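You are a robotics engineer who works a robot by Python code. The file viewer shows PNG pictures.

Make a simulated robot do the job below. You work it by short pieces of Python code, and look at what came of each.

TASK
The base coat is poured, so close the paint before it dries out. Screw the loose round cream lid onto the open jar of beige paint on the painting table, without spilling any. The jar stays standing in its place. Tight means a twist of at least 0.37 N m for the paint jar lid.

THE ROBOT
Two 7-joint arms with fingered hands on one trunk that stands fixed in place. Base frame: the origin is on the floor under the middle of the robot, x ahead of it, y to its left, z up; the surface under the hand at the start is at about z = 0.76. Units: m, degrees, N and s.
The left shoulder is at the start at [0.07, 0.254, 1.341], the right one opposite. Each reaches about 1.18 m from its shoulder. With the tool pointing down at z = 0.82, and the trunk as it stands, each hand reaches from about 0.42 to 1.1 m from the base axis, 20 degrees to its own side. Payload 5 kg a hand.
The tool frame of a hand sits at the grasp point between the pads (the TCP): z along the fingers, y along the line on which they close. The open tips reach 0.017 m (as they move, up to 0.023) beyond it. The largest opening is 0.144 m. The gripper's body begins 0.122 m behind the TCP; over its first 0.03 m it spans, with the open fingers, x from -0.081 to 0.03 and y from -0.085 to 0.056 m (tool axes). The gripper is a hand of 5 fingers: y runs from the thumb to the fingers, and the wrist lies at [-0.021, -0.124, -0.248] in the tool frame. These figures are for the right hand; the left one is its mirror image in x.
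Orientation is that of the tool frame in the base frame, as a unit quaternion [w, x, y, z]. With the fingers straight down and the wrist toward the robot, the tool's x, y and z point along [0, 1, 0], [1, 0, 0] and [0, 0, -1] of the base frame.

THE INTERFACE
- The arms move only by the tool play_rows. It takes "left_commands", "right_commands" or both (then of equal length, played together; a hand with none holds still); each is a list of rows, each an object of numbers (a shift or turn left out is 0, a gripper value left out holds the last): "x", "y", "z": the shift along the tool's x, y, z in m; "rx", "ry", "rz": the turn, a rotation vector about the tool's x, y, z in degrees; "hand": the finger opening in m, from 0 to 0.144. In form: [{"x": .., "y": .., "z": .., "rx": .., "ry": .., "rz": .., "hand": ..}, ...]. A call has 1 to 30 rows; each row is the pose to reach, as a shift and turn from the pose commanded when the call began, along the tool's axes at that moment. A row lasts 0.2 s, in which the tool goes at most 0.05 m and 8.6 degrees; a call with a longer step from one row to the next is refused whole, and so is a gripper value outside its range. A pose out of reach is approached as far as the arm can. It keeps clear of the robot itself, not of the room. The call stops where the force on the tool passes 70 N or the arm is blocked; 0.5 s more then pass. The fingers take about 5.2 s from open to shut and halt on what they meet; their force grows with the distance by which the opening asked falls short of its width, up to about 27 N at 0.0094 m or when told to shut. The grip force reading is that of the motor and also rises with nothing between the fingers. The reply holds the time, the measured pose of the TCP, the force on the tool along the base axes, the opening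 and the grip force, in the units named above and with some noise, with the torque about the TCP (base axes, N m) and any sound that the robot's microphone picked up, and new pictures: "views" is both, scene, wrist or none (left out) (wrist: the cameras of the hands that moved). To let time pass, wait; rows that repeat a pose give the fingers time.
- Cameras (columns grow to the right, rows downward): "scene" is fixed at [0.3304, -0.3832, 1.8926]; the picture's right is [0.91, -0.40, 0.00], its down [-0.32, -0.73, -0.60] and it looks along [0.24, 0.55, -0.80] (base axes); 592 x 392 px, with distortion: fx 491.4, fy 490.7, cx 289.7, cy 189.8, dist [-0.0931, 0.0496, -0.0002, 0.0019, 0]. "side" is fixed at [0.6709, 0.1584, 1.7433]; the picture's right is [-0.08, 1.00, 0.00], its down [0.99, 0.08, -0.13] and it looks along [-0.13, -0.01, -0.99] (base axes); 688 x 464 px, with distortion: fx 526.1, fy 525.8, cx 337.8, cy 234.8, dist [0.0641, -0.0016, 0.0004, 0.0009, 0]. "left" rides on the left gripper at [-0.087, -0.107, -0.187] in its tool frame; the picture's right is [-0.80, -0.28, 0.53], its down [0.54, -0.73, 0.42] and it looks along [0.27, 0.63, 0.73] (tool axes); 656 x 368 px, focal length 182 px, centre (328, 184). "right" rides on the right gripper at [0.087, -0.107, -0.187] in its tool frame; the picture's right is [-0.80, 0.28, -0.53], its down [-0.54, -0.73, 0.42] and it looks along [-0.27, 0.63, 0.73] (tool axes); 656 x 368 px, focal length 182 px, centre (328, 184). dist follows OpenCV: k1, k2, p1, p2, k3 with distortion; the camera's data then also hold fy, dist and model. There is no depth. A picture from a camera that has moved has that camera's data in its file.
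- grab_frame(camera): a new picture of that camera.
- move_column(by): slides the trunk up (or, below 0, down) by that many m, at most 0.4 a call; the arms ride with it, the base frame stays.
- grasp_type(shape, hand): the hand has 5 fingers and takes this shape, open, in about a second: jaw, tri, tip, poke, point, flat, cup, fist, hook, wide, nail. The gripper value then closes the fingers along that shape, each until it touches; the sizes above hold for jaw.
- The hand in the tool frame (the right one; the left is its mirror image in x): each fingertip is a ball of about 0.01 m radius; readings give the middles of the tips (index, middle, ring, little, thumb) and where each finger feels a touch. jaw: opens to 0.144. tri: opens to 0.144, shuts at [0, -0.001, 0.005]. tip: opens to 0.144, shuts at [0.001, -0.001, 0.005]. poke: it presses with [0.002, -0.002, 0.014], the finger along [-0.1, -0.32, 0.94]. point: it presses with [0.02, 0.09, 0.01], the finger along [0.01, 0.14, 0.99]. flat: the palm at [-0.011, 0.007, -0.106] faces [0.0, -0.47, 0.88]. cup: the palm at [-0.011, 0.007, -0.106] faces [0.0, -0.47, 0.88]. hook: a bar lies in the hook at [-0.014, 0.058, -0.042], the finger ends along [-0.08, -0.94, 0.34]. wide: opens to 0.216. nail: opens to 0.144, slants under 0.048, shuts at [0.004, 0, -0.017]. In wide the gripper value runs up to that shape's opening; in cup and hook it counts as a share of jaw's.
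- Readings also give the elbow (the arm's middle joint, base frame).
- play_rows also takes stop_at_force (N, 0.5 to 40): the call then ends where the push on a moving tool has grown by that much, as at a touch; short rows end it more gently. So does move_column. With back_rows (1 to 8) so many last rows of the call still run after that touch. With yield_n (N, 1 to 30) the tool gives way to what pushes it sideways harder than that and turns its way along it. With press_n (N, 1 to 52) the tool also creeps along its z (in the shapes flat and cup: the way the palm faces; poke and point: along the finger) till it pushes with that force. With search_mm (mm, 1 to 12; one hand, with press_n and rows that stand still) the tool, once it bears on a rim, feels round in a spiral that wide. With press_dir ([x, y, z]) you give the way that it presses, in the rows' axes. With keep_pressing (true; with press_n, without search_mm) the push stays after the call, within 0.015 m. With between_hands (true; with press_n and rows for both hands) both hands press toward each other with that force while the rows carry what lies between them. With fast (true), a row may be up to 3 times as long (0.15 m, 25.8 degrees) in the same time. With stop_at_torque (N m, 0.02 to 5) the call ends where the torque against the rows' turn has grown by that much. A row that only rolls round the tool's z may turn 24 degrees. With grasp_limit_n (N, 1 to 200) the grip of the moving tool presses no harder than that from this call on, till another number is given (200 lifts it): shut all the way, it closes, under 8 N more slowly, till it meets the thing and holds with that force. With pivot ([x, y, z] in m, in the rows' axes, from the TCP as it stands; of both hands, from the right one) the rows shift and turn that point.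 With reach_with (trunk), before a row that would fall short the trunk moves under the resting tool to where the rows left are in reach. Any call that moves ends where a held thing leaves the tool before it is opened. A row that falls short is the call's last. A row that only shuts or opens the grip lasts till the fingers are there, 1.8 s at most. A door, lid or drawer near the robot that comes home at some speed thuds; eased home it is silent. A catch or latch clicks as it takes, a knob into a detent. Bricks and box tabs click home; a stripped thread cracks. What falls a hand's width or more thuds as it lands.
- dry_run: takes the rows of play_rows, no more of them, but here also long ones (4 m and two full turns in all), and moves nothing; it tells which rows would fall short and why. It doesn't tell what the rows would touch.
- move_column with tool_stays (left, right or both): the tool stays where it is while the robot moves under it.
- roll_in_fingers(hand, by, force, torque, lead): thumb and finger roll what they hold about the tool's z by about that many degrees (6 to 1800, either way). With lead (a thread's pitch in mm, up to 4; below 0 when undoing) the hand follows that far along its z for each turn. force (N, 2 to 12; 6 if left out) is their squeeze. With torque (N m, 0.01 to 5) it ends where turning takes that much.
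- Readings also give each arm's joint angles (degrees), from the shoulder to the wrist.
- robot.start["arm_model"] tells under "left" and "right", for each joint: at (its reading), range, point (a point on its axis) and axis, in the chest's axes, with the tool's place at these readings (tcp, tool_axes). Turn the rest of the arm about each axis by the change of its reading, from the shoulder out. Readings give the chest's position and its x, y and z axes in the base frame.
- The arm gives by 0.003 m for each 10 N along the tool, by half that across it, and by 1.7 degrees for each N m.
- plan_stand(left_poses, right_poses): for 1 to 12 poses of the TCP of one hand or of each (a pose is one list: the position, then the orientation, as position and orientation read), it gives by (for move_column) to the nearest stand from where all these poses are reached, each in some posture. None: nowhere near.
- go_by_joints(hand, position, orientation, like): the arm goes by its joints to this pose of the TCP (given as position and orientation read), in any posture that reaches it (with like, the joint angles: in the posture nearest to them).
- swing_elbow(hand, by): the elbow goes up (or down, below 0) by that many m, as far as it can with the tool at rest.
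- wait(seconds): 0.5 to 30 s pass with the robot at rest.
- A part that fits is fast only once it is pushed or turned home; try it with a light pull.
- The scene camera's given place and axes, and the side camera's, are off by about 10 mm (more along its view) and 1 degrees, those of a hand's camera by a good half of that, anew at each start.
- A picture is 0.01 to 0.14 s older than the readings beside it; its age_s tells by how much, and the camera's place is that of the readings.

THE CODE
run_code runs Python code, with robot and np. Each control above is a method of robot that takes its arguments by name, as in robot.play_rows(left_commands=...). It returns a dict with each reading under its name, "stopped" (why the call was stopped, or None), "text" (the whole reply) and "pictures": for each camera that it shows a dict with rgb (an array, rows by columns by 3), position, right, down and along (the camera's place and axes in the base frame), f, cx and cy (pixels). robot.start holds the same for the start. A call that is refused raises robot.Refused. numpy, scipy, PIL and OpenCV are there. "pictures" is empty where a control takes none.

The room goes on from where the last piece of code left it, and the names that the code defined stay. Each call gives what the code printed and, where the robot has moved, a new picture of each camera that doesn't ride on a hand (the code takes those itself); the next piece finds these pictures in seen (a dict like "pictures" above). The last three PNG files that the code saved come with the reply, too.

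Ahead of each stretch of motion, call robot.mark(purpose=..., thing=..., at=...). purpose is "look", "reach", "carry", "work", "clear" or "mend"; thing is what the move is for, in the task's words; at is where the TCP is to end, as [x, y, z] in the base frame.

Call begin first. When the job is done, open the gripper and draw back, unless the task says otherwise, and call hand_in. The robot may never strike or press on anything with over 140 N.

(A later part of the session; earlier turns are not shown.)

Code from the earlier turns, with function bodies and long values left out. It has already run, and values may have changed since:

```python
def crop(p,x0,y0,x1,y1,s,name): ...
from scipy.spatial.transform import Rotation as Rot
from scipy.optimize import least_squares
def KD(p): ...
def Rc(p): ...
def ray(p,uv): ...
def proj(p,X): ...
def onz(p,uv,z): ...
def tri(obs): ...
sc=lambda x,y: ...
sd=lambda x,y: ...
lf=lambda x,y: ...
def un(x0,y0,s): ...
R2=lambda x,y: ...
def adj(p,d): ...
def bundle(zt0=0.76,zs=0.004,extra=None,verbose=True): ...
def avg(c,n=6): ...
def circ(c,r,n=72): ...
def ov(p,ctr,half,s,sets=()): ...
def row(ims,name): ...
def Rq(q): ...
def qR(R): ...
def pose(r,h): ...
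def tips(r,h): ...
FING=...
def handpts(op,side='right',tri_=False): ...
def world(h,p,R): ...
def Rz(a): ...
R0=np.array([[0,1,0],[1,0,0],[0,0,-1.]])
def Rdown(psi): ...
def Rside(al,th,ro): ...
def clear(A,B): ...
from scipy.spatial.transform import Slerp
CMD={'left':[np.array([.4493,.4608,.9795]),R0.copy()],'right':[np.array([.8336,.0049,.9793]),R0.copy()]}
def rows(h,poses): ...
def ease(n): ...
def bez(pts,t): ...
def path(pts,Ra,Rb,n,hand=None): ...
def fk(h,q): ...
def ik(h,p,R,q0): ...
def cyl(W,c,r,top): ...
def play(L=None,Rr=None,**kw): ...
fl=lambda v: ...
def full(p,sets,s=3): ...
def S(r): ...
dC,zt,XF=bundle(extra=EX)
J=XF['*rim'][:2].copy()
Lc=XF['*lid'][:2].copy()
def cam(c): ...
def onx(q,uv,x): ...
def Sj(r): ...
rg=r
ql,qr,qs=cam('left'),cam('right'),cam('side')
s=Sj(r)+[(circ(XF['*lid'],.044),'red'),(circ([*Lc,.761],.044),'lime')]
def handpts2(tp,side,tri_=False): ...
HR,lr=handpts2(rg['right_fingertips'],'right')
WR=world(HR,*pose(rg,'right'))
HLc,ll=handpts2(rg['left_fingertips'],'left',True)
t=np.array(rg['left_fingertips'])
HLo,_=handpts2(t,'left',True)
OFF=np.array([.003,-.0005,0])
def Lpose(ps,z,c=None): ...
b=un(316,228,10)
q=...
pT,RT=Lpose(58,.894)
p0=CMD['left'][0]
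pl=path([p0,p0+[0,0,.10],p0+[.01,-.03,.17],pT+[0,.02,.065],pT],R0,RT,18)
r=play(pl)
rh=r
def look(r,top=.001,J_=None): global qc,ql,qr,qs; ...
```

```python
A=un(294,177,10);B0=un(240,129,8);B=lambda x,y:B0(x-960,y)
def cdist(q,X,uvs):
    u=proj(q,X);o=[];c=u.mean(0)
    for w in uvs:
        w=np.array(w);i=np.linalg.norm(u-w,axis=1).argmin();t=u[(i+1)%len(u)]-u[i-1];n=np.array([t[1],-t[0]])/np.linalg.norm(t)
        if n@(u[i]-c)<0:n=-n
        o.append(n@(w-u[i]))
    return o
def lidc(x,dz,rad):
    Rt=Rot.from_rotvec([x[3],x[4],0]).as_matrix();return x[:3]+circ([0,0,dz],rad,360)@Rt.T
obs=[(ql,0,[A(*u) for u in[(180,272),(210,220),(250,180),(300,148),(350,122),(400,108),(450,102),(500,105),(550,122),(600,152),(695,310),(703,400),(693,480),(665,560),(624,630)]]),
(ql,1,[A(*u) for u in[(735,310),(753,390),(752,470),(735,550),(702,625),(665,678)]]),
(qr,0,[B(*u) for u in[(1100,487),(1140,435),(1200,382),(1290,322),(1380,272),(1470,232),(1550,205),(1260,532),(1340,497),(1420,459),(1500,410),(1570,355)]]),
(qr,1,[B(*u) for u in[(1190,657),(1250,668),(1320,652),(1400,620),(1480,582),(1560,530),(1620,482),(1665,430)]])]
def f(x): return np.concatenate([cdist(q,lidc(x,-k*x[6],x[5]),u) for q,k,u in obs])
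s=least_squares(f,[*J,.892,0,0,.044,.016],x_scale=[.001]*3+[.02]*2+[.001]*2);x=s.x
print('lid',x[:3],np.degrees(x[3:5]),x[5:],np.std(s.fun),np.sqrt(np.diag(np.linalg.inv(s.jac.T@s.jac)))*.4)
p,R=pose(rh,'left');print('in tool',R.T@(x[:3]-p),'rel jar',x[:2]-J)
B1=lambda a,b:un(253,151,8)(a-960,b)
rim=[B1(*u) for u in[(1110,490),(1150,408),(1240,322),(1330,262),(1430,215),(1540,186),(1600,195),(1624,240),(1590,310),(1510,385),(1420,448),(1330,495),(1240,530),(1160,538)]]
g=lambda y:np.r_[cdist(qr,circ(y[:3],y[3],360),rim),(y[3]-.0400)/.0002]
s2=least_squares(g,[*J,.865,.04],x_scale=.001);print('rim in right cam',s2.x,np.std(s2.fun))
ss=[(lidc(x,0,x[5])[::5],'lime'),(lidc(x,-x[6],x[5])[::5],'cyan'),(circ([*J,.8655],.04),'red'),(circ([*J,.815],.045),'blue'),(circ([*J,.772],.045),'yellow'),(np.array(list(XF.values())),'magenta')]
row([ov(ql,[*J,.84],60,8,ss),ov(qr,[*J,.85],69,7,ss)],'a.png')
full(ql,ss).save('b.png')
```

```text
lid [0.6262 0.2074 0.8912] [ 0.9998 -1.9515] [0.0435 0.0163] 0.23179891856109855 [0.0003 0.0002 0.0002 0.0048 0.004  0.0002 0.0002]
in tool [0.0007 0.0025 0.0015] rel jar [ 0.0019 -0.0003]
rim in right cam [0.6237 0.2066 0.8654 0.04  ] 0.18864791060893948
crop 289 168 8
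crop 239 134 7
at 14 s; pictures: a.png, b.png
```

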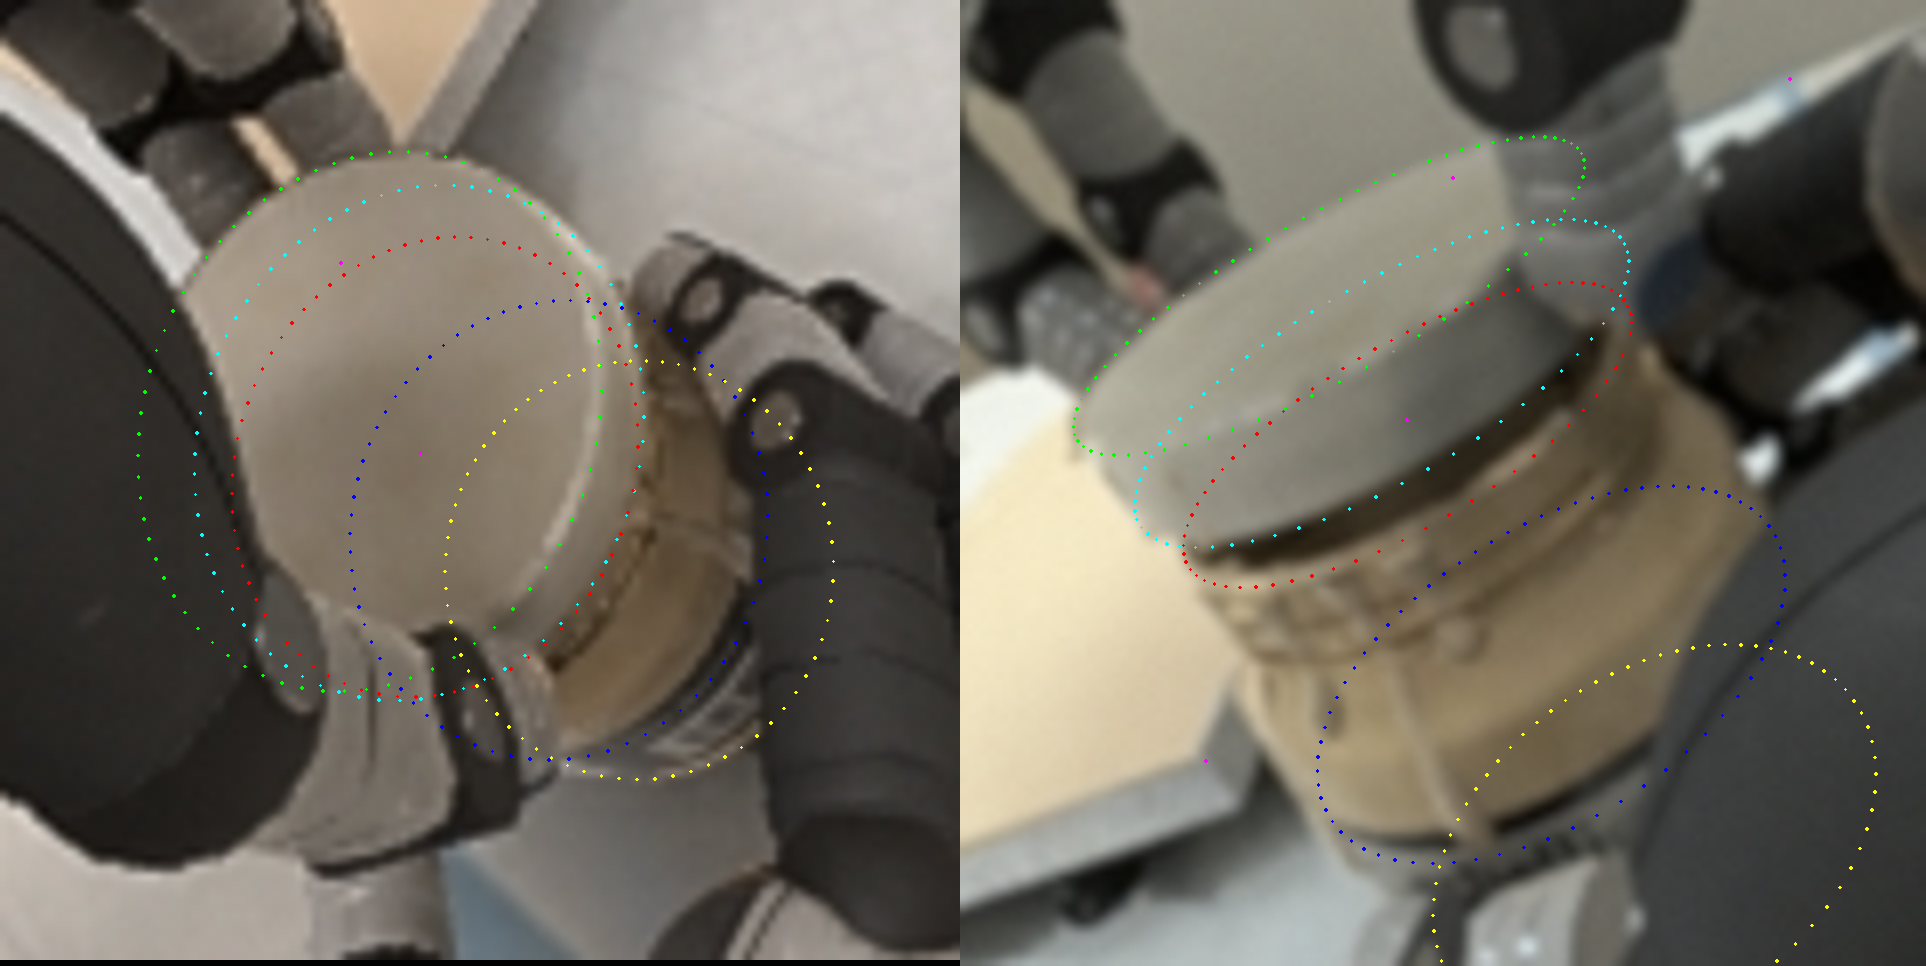

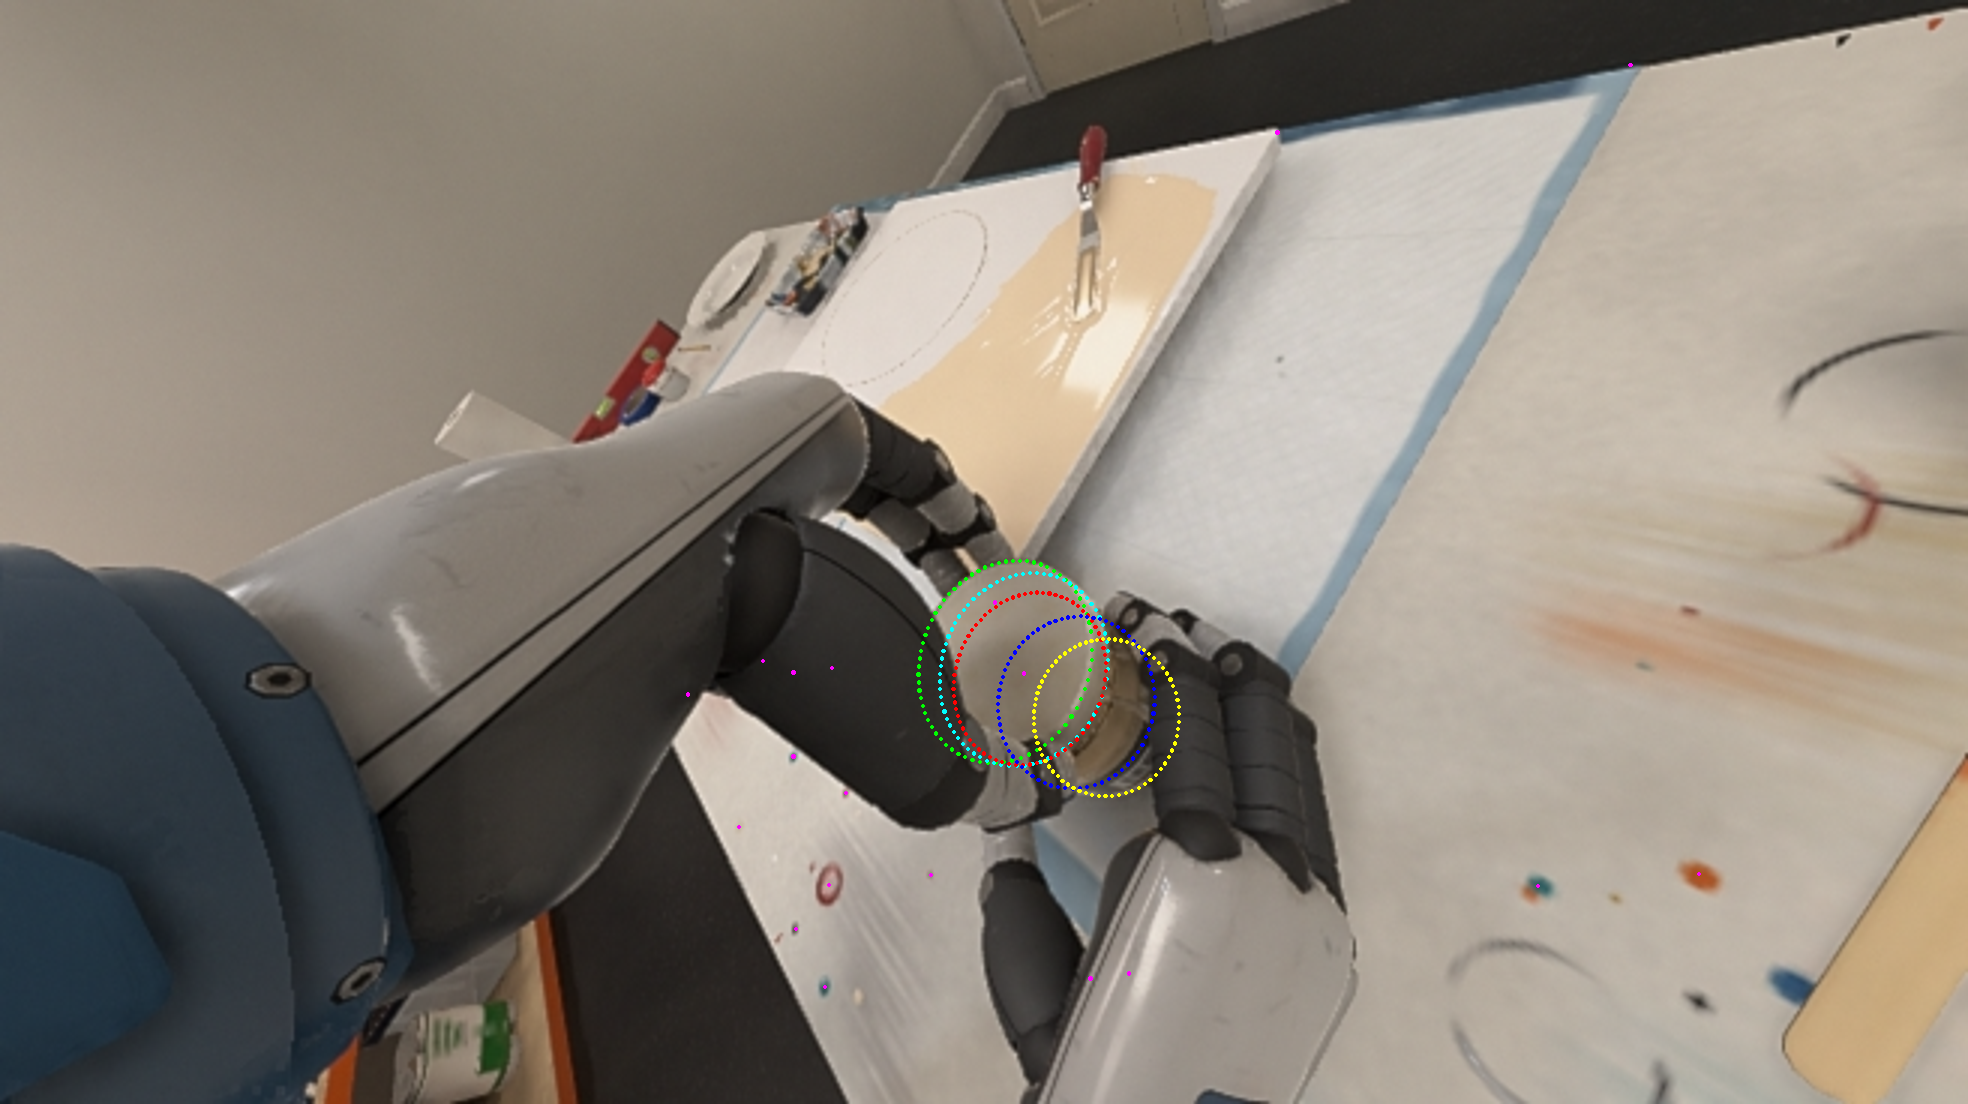

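```python
CMD['left']=[pose(rh,'left')[0],RT]
p0=CMD['left'][0];Rn=Rot.from_rotvec([-.5,1.0,0],degrees=True).as_matrix()@RT
dxy=np.array([-.0018,.0004,0])
pl=[(p0+dxy*min(1,(i+1)/2)-[0,0,d],Rn) for i,d in enumerate([.003,.006,.009,.0115,.014,.0165,.019,.021,.023,.025,.027])]
r=play(pl,stop_at_force=4)
OFF=np.array([.0012,.002,0]);look(r)
```

```text
time: 16.4
left_position: [0.6247, 0.2081, 0.8718]
left_orientation: [-0.005, 0.278, 0.961, -0.003]
left_ft_force: [0.5, -0.3, 1.5]
left_torque: [0.03, -0.07, -0.01]
left_gripper_width: 0.0801
left_grasp_force: 16.2
left_shape: tri
left_fingertips: [[-0.0119, 0.0489, 0.0055], [0.0136, 0.05, 0.0056], [0.0358, -0.0057, -0.0936], [0.0528, -0.0079, -0.1007], [0.0002, -0.0525, 0.0037]]
left_touch: [[-0.0111, 0.042, 0.0063], [0.0107, 0.0416, 0.0056], -, -, [0.0022, -0.0446, 0.0033]]
left_joint angles: [11.5, -0.9, -18.0, 116.3, -36.0, -113.0, 56.9]
left_elbow: [0.1957, 0.2323, 0.8888]
right_position: [0.6247, 0.2063, 0.8157]
right_orientation: [-0.211, 0.662, 0.509, 0.508]
right_ft_force: [-0.3, 0.6, 0.2]
right_torque: [0.0, 0.13, 0.02]
right_gripper_width: 0.0846
right_grasp_force: 16.1
right_shape: jaw
right_fingertips: [[0.0087, 0.0503, 0.0066], [-0.0158, 0.0472, 0.0055], [-0.0392, 0.0442, -0.0005], [-0.0617, 0.0479, -0.0176], [0.0006, -0.0567, 0.0046]]
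right_touch: [[0.0096, 0.0441, 0.0049], [-0.0143, 0.0397, 0.0041], -, -, [-0.002, -0.0503, 0.0059]]
right_joint angles: [-6.1, -2.9, -36.4, 96.8, -47.1, -17.6, 106.0]
right_elbow: [0.0476, -0.208, 0.8704]
left joints allow a turn about the tool's z of: [290.0, 0.0]
trunk travel left (down, up): [-0.438, 0.502]
chest position: [0.0048, 0.0021, 1.3409]
chest axes: [[1.0, 0.0, -0.0034], [0.0, 1.0, -0.0006], [0.0034, 0.0006, 1.0]]
stopped in row 11 (left hand): the force on the tool changed by as much as was asked; the commanded pose now lies on the row's line, as far along as the tool got
crop 288 171 10
crop 240 129 8
crop 288 171 10
crop 240 129 8
crop 306 215 8
crop 193 154 6
at 16 s; pictures: scene, side, a.png, b.png, c.png
```

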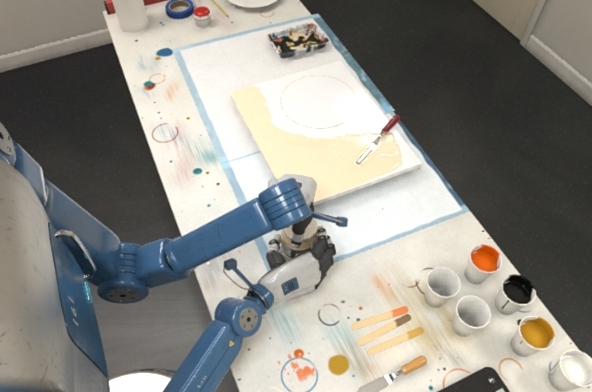

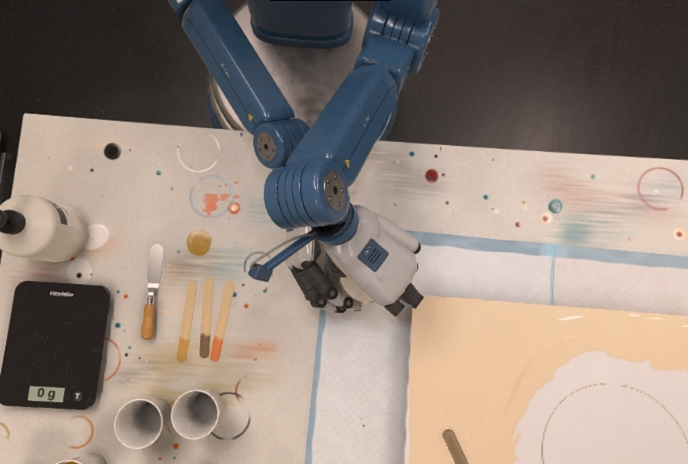

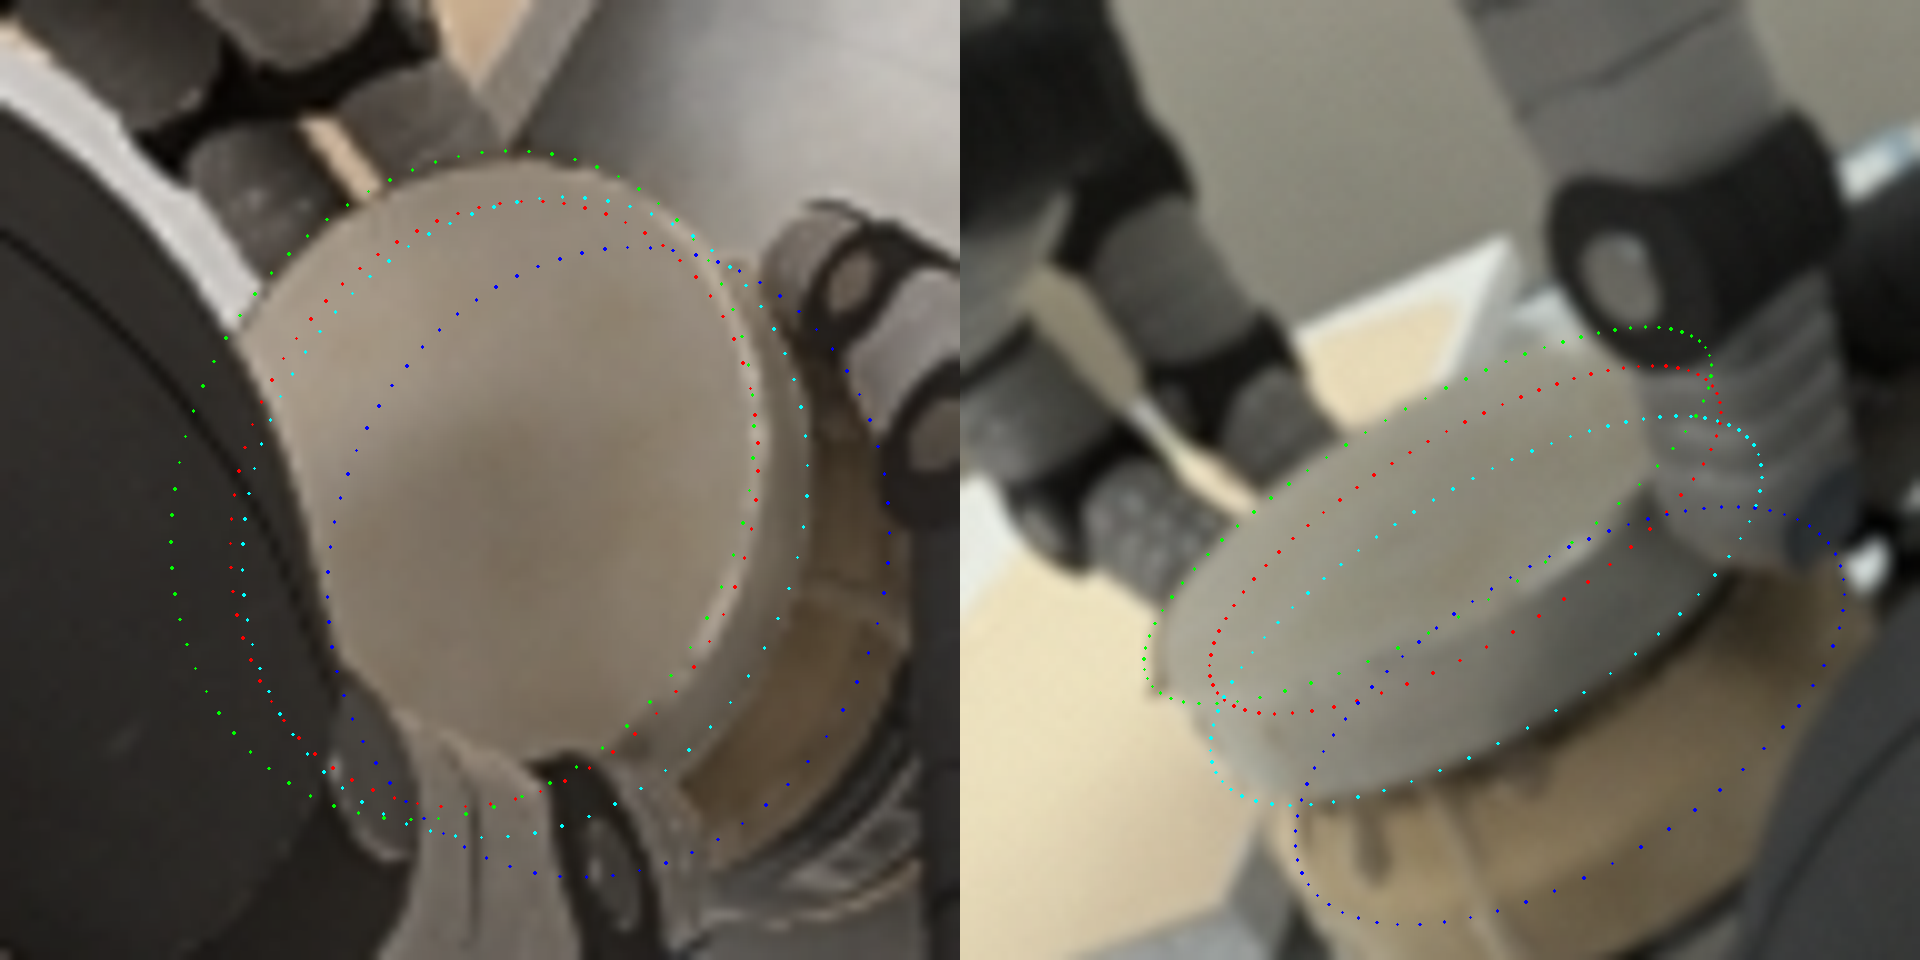

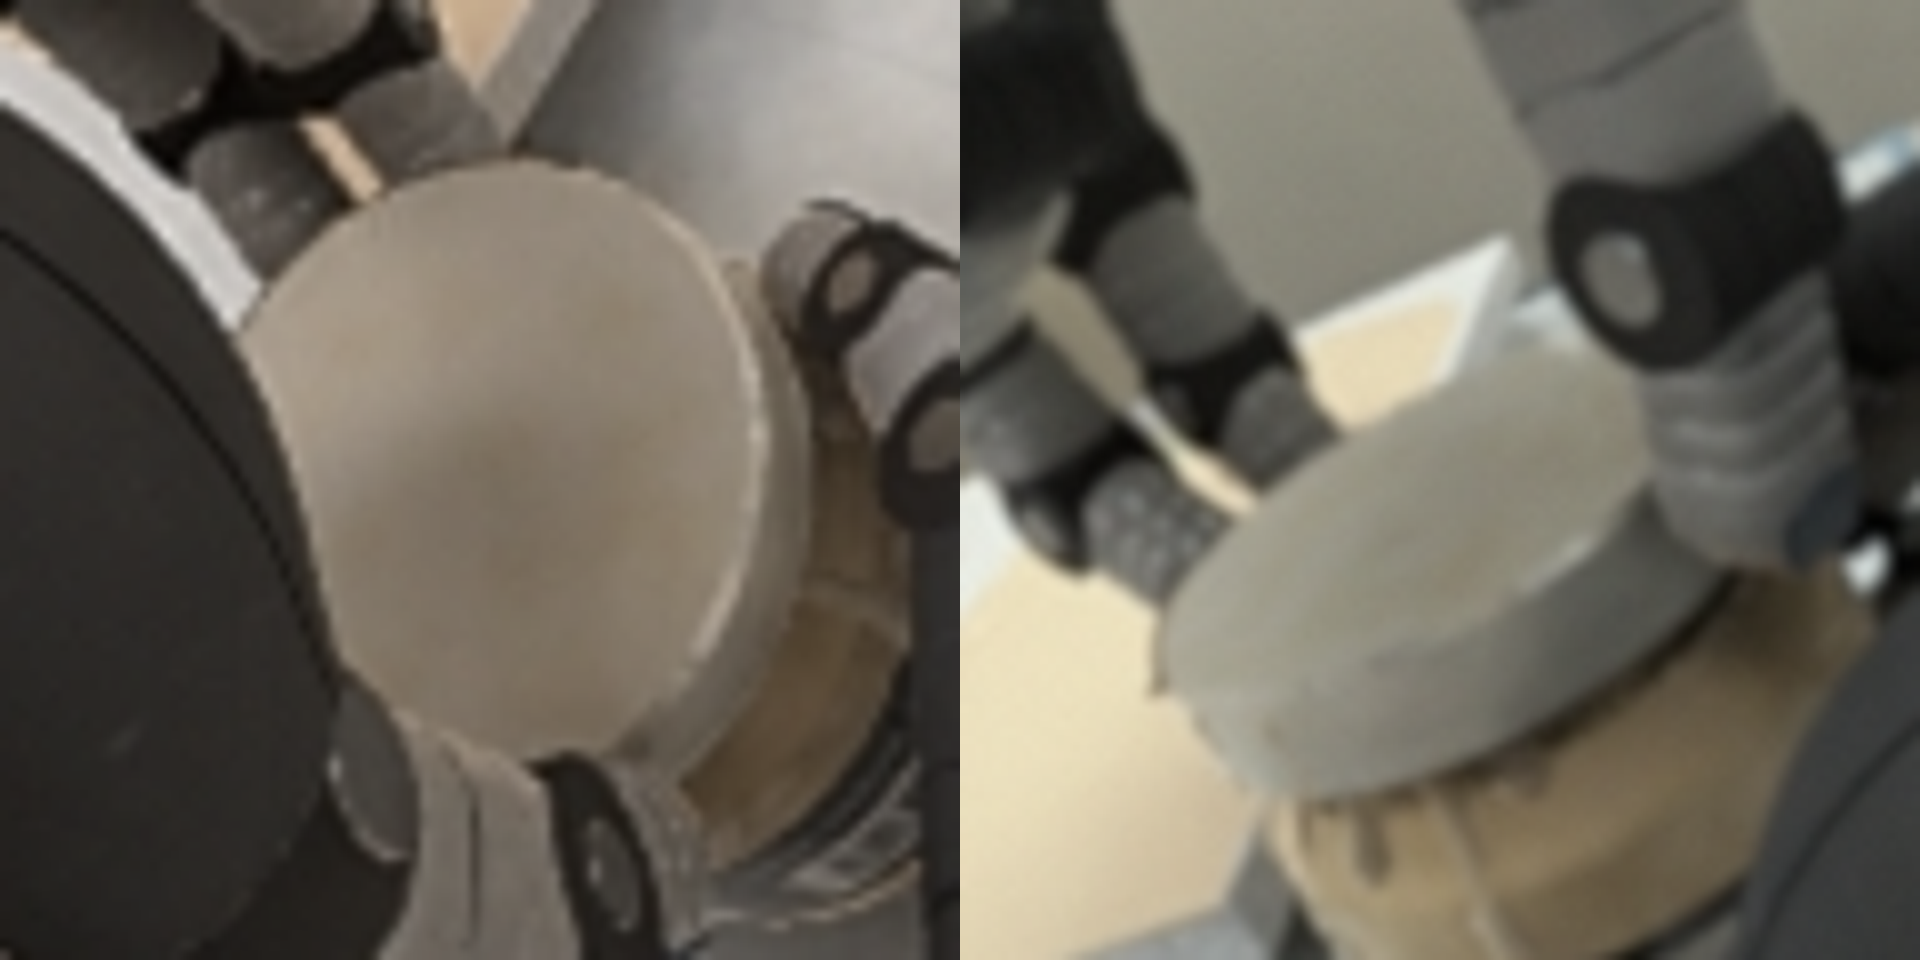

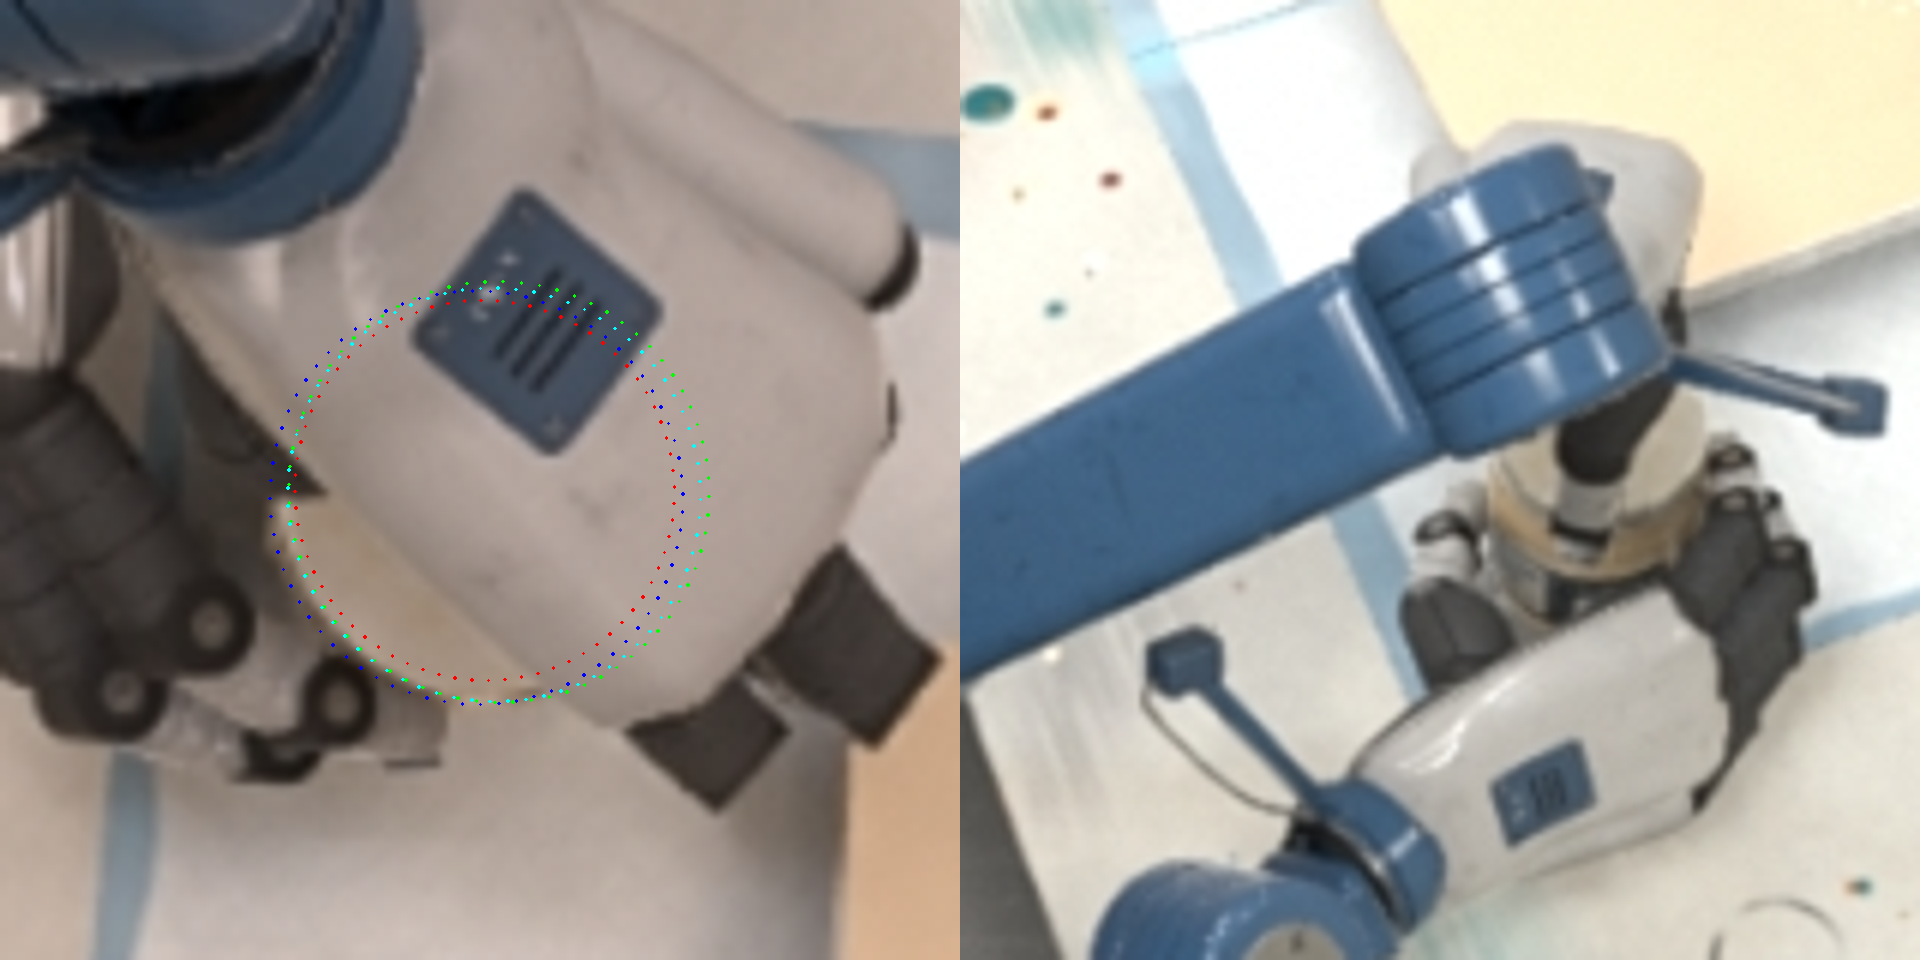

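```python
OFF=np.array([.0012,.0003,0])
def yaw(R): return np.degrees(np.arctan2(R[1,1],R[0,1]))
def brief(r):
    p,R=pose(r,'left')
    print('t',r['time'],'p',p,'yaw %.1f'%yaw(R),'z',R[:,2],'F',r['left_ft_force'],'T',r['left_torque'],'w',r['left_gripper_width'],r['left_grasp_force'],'| R F',r['right_ft_force'],'T',r['right_torque'],r['right_gripper_width'],'|',r['stopped'])
    for l in r['text'].split('\n'):
        if not l.startswith(('time','left_p','left_o','left_f','left_tor','left_g','left_s','left_j','left_e','right_p','right_o','right_f','right_tor','right_g','right_s','right_j','right_e','trunk','chest')): print('   ',l)
def quiet(L=None,Rr=None,**kw):
    import io,contextlib
    with contextlib.redirect_stdout(io.StringIO()): r=play(L,Rr,**kw)
    brief(r);return r
def turnposes(deg,step=8,dz=0):
    p0,Ra=CMD['left'];c=p0+Ra@OFF;n=int(np.ceil(abs(deg)/step));o=[]
    for i in range(1,n+1):
        R=Rz(-deg*i/n)@Ra;o.append((c-R@OFF+[0,0,dz*i/n],R))
    return o
CMD['left'][1]=Rn
robot.mark(purpose='work',thing='cream lid',at=fl(CMD['left'][0]))
r=quiet(turnposes(64),press_n=4,stop_at_torque=.4)
look(r)
```

```text
t 18.4 p [0.6236 0.2081 0.8725] yaw -6.0 z [-0.0147  0.0164 -0.9998] F [-1.1, -2.6, 3.5] T [-0.07, -0.16, 0.05] w 0.0801 16.2 | R F [0.6, -0.3, 0.1] T [0.02, 0.11, -0.11] 0.0848 | None
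    left_touch: [[-0.0107, 0.0417, 0.0066], [0.0109, 0.0416, 0.0052], -, -, [0.0009, -0.0446, 0.0044]]
    right_touch: [[0.01, 0.0434, 0.0055], [-0.0133, 0.0398, 0.0054], -, -, [-0.0017, -0.0495, 0.0059]]
    left joints allow a turn about the tool's z of: [230.0, -70.0]
crop 288 172 10
crop 241 130 8
crop 288 172 10
crop 241 130 8
crop 306 215 8
crop 193 154 6
at 18 s; pictures: scene, side, a.png, b.png, c.png
```

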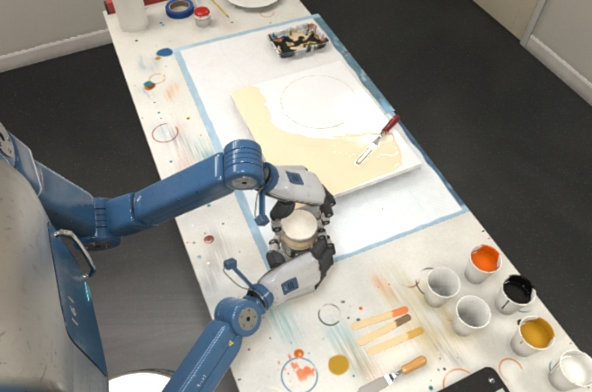

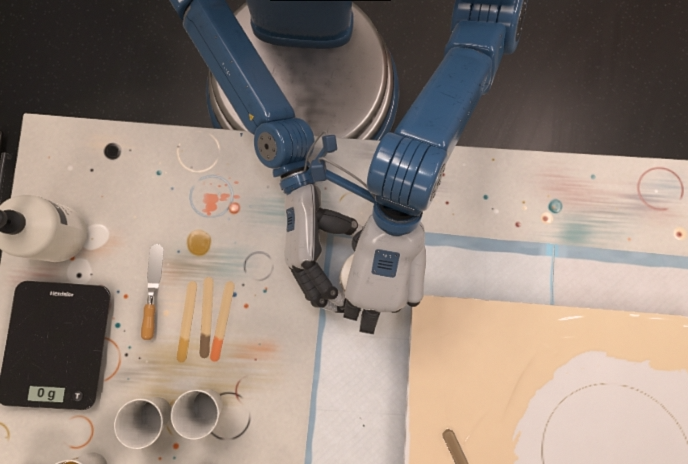

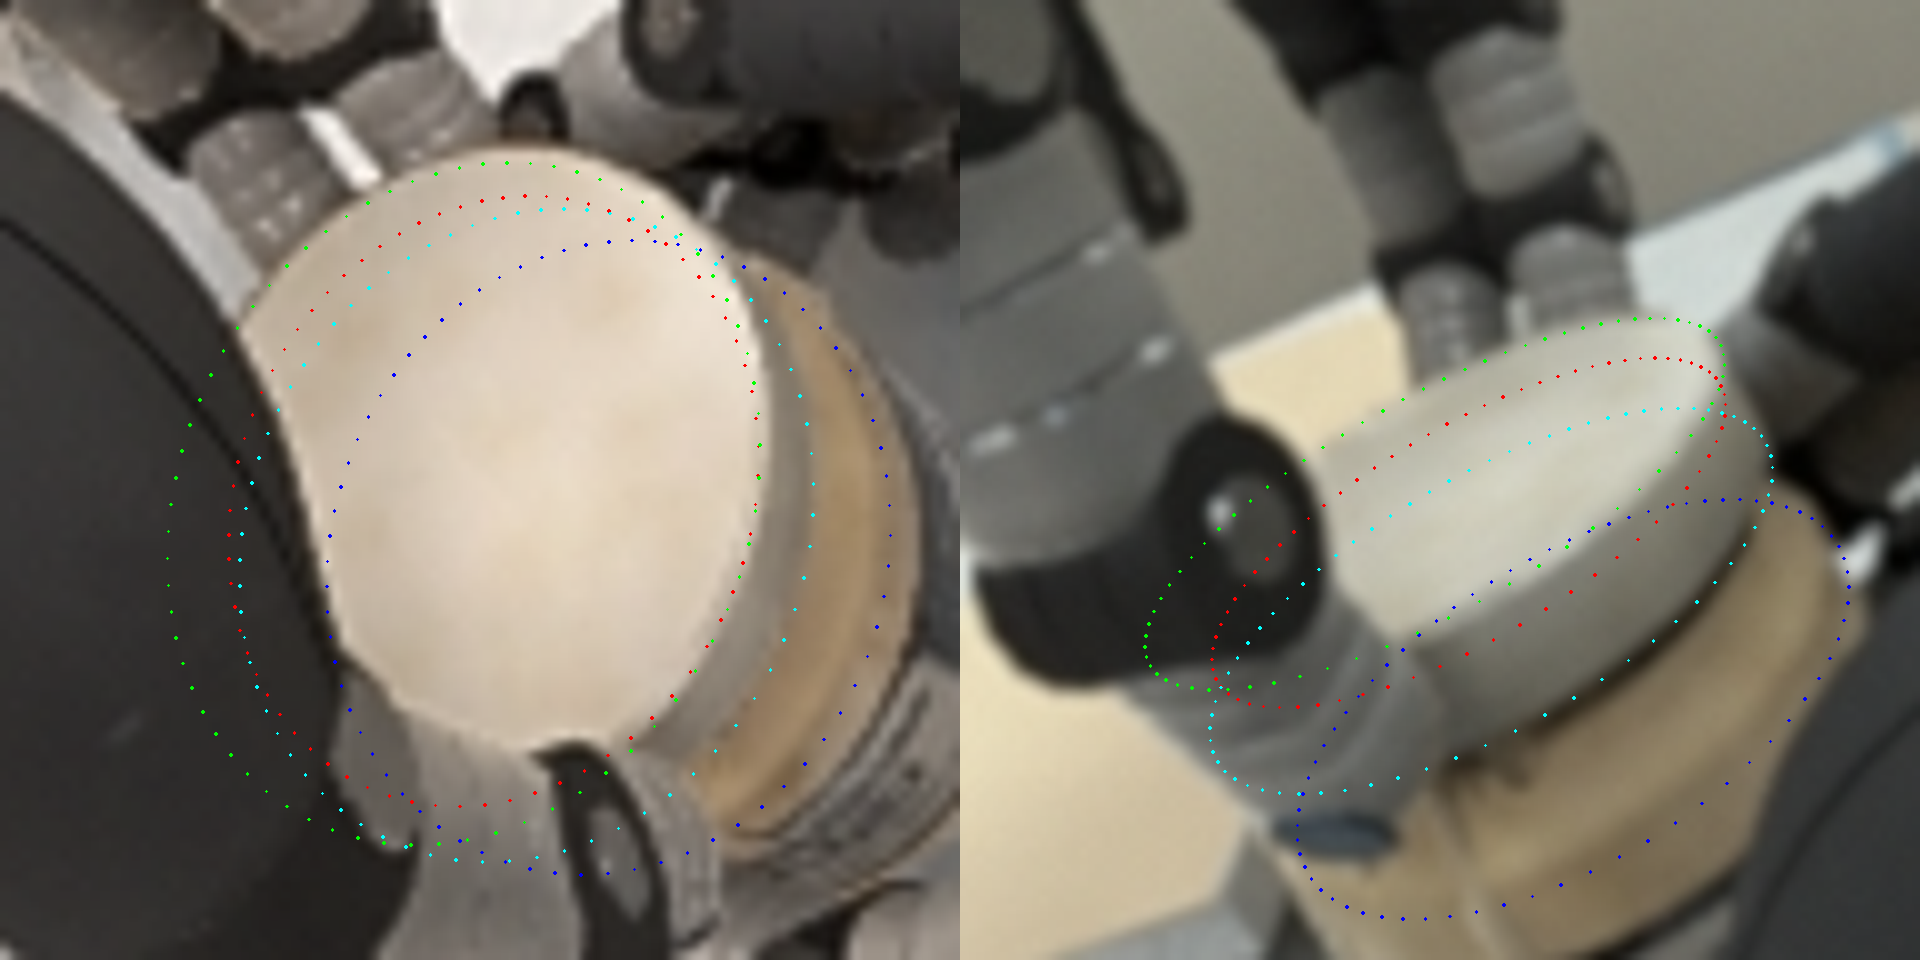

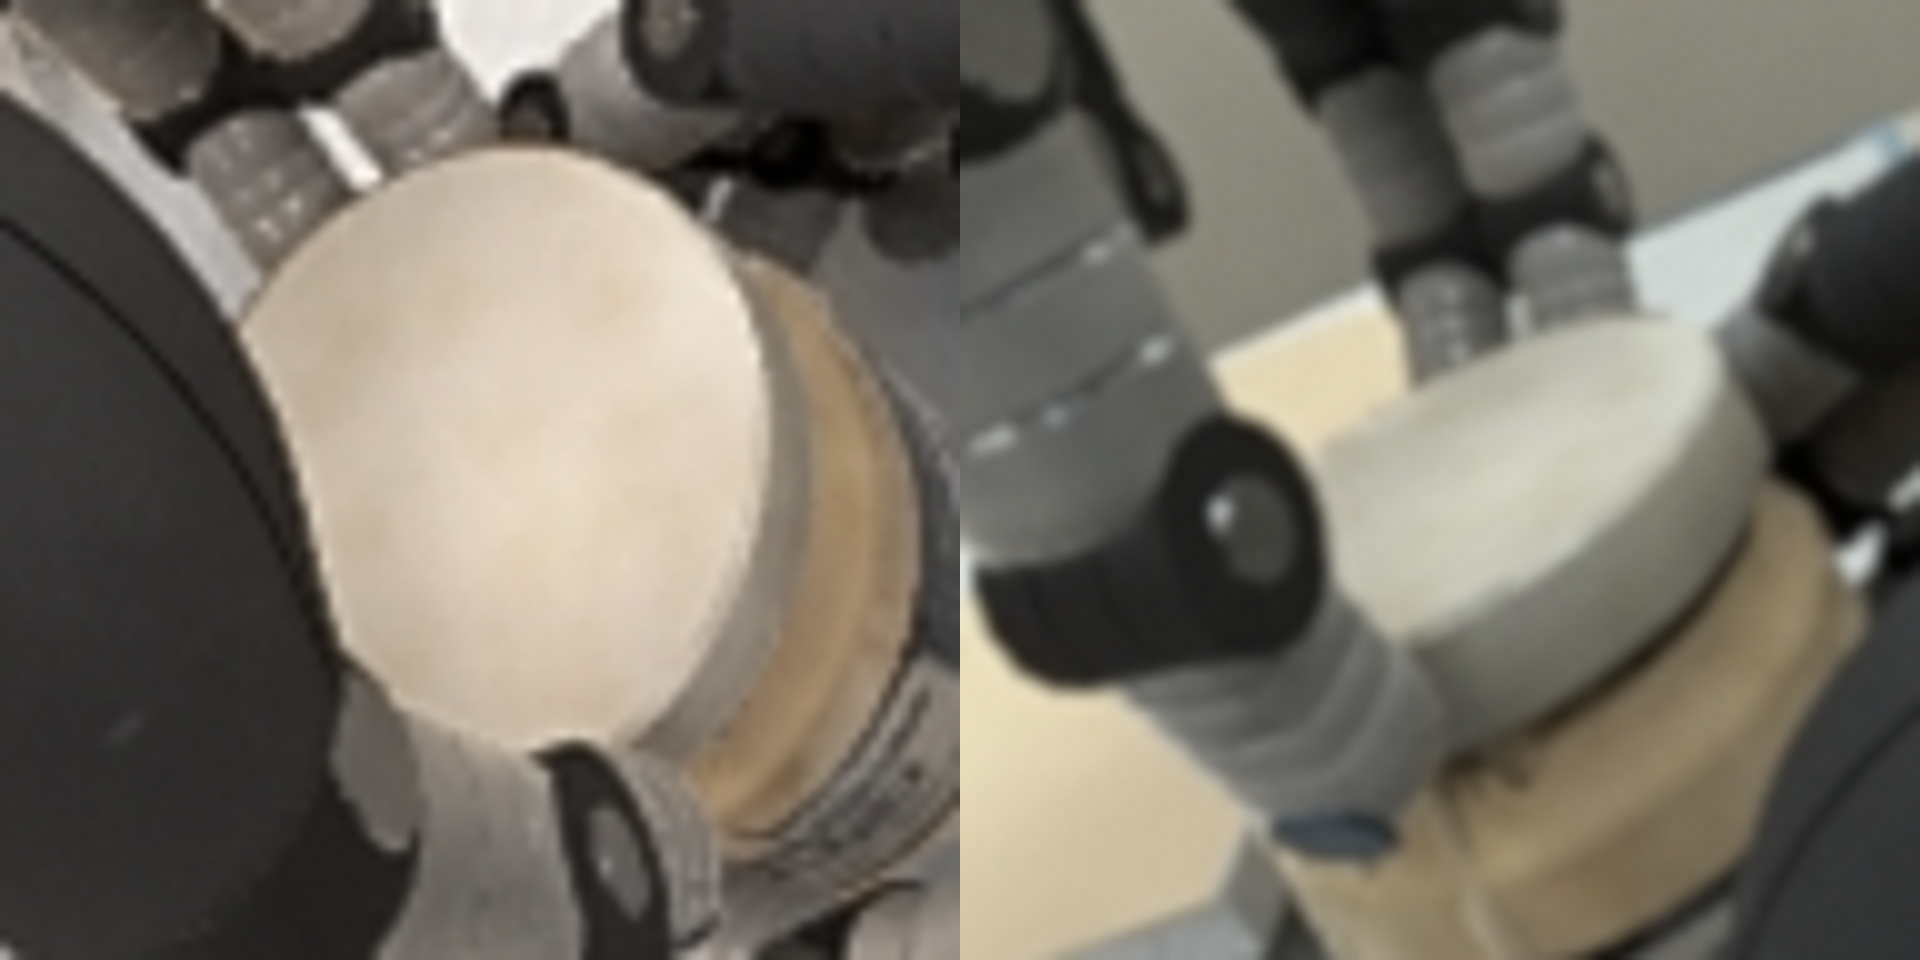

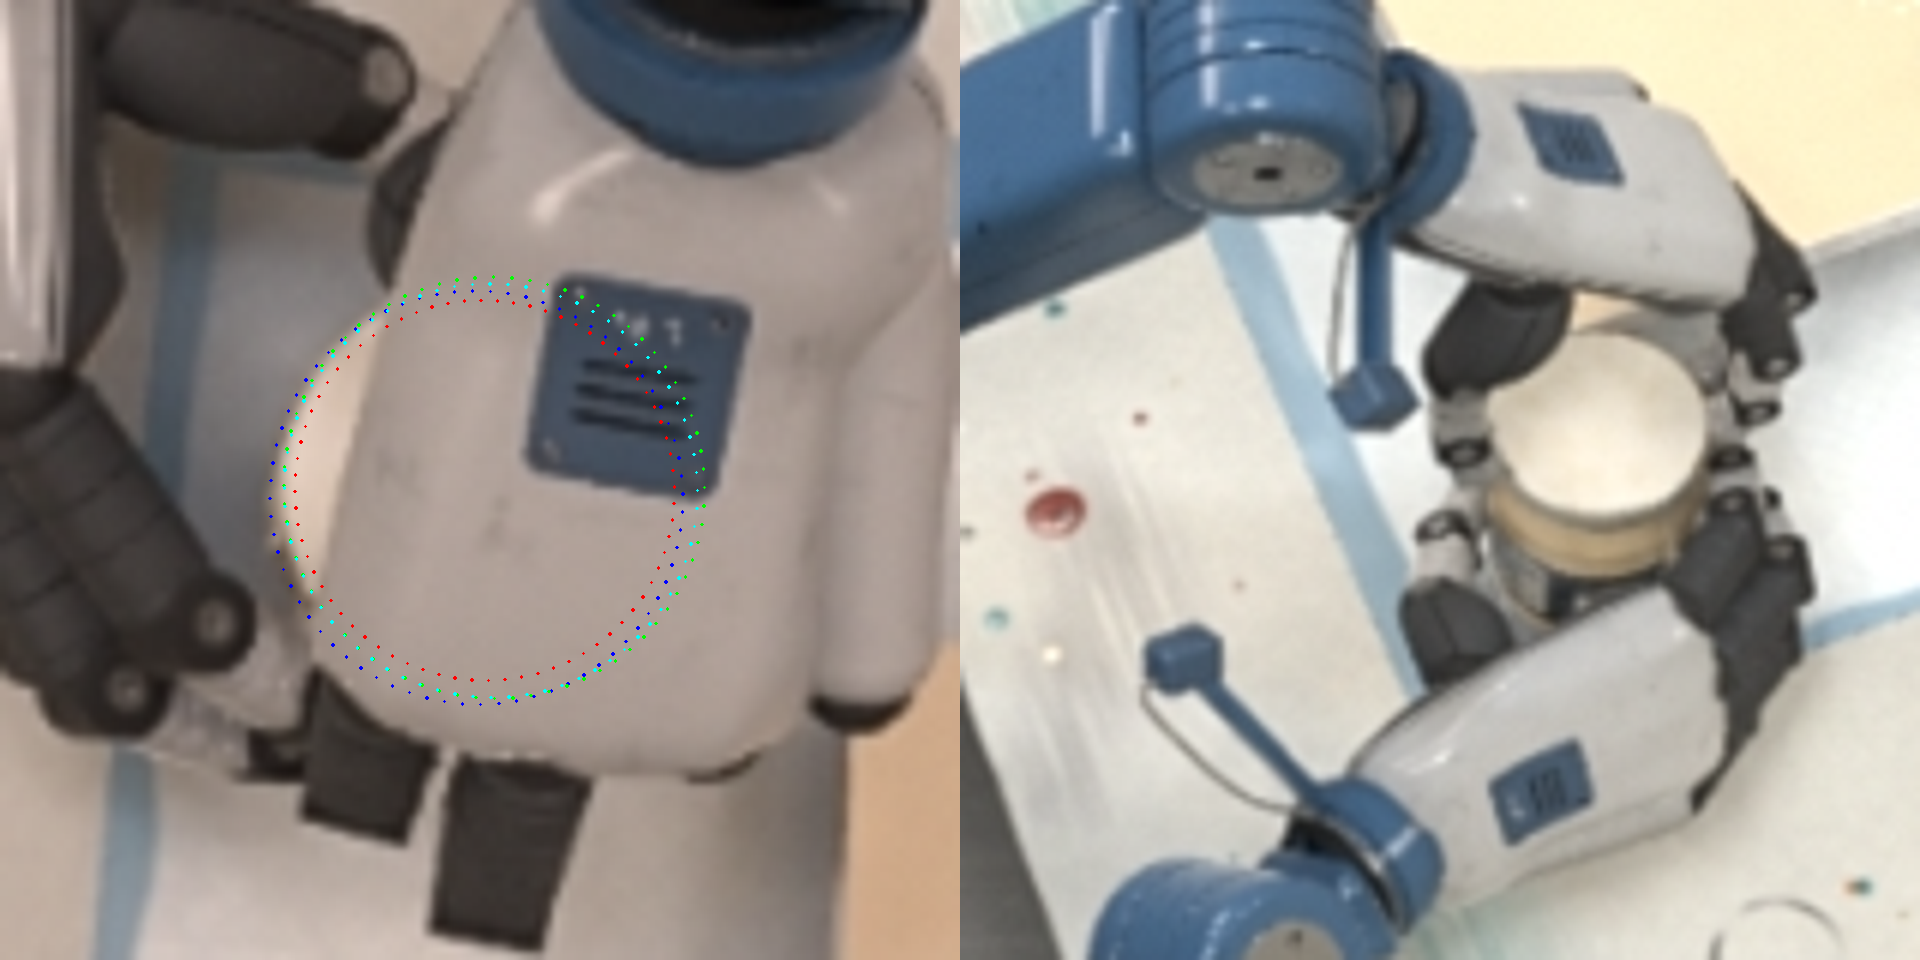

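```python
def regrip(z,ps=60,lim=18):
    p0,Ra=CMD['left'];pT=np.array([J[0]+.0003,J[1]-.0003,z]);n=int(np.ceil(abs(ps-yaw(Ra))/11))
    s=Slerp([0,1],Rot.from_matrix([Ra,Rdown(ps)]))
    L=[(p0,Ra,.098)]+[(p0+(pT-p0)*i/n,s(i/n).as_matrix(),.098) for i in range(1,n+1)]
    L.append((L[-1][0],L[-1][1],0.))
    return quiet(L,grasp_limit_n=lim)
robot.mark(purpose='work',thing='cream lid',at=fl([*J,.8705]))
try: r=regrip(.8708)
except robot.Refused as e: print(e)
```

```text
t 23.3 p [0.6237 0.2071 0.8684] yaw 59.7 z [-0.0049 -0.0028 -1.    ] F [0.8, 1.6, 0.1] T [0.0, 0.0, 0.01] w 0.0811 17.7 | R F [-0.8, 0.1, 0.5] T [0.01, 0.09, -0.05] 0.0848 | None
    left_touch: [[-0.0109, 0.043, 0.0055], [0.0111, 0.043, 0.0062], -, -, [0.0012, -0.0435, 0.0042]]
    right_touch: [[0.0096, 0.0443, 0.0048], [-0.0137, 0.0404, 0.0046], -, -, [-0.0024, -0.0483, 0.006]]
    left joints allow a turn about the tool's z of: [300.0, 0.0]
at 23 s; pictures: scene, side
```

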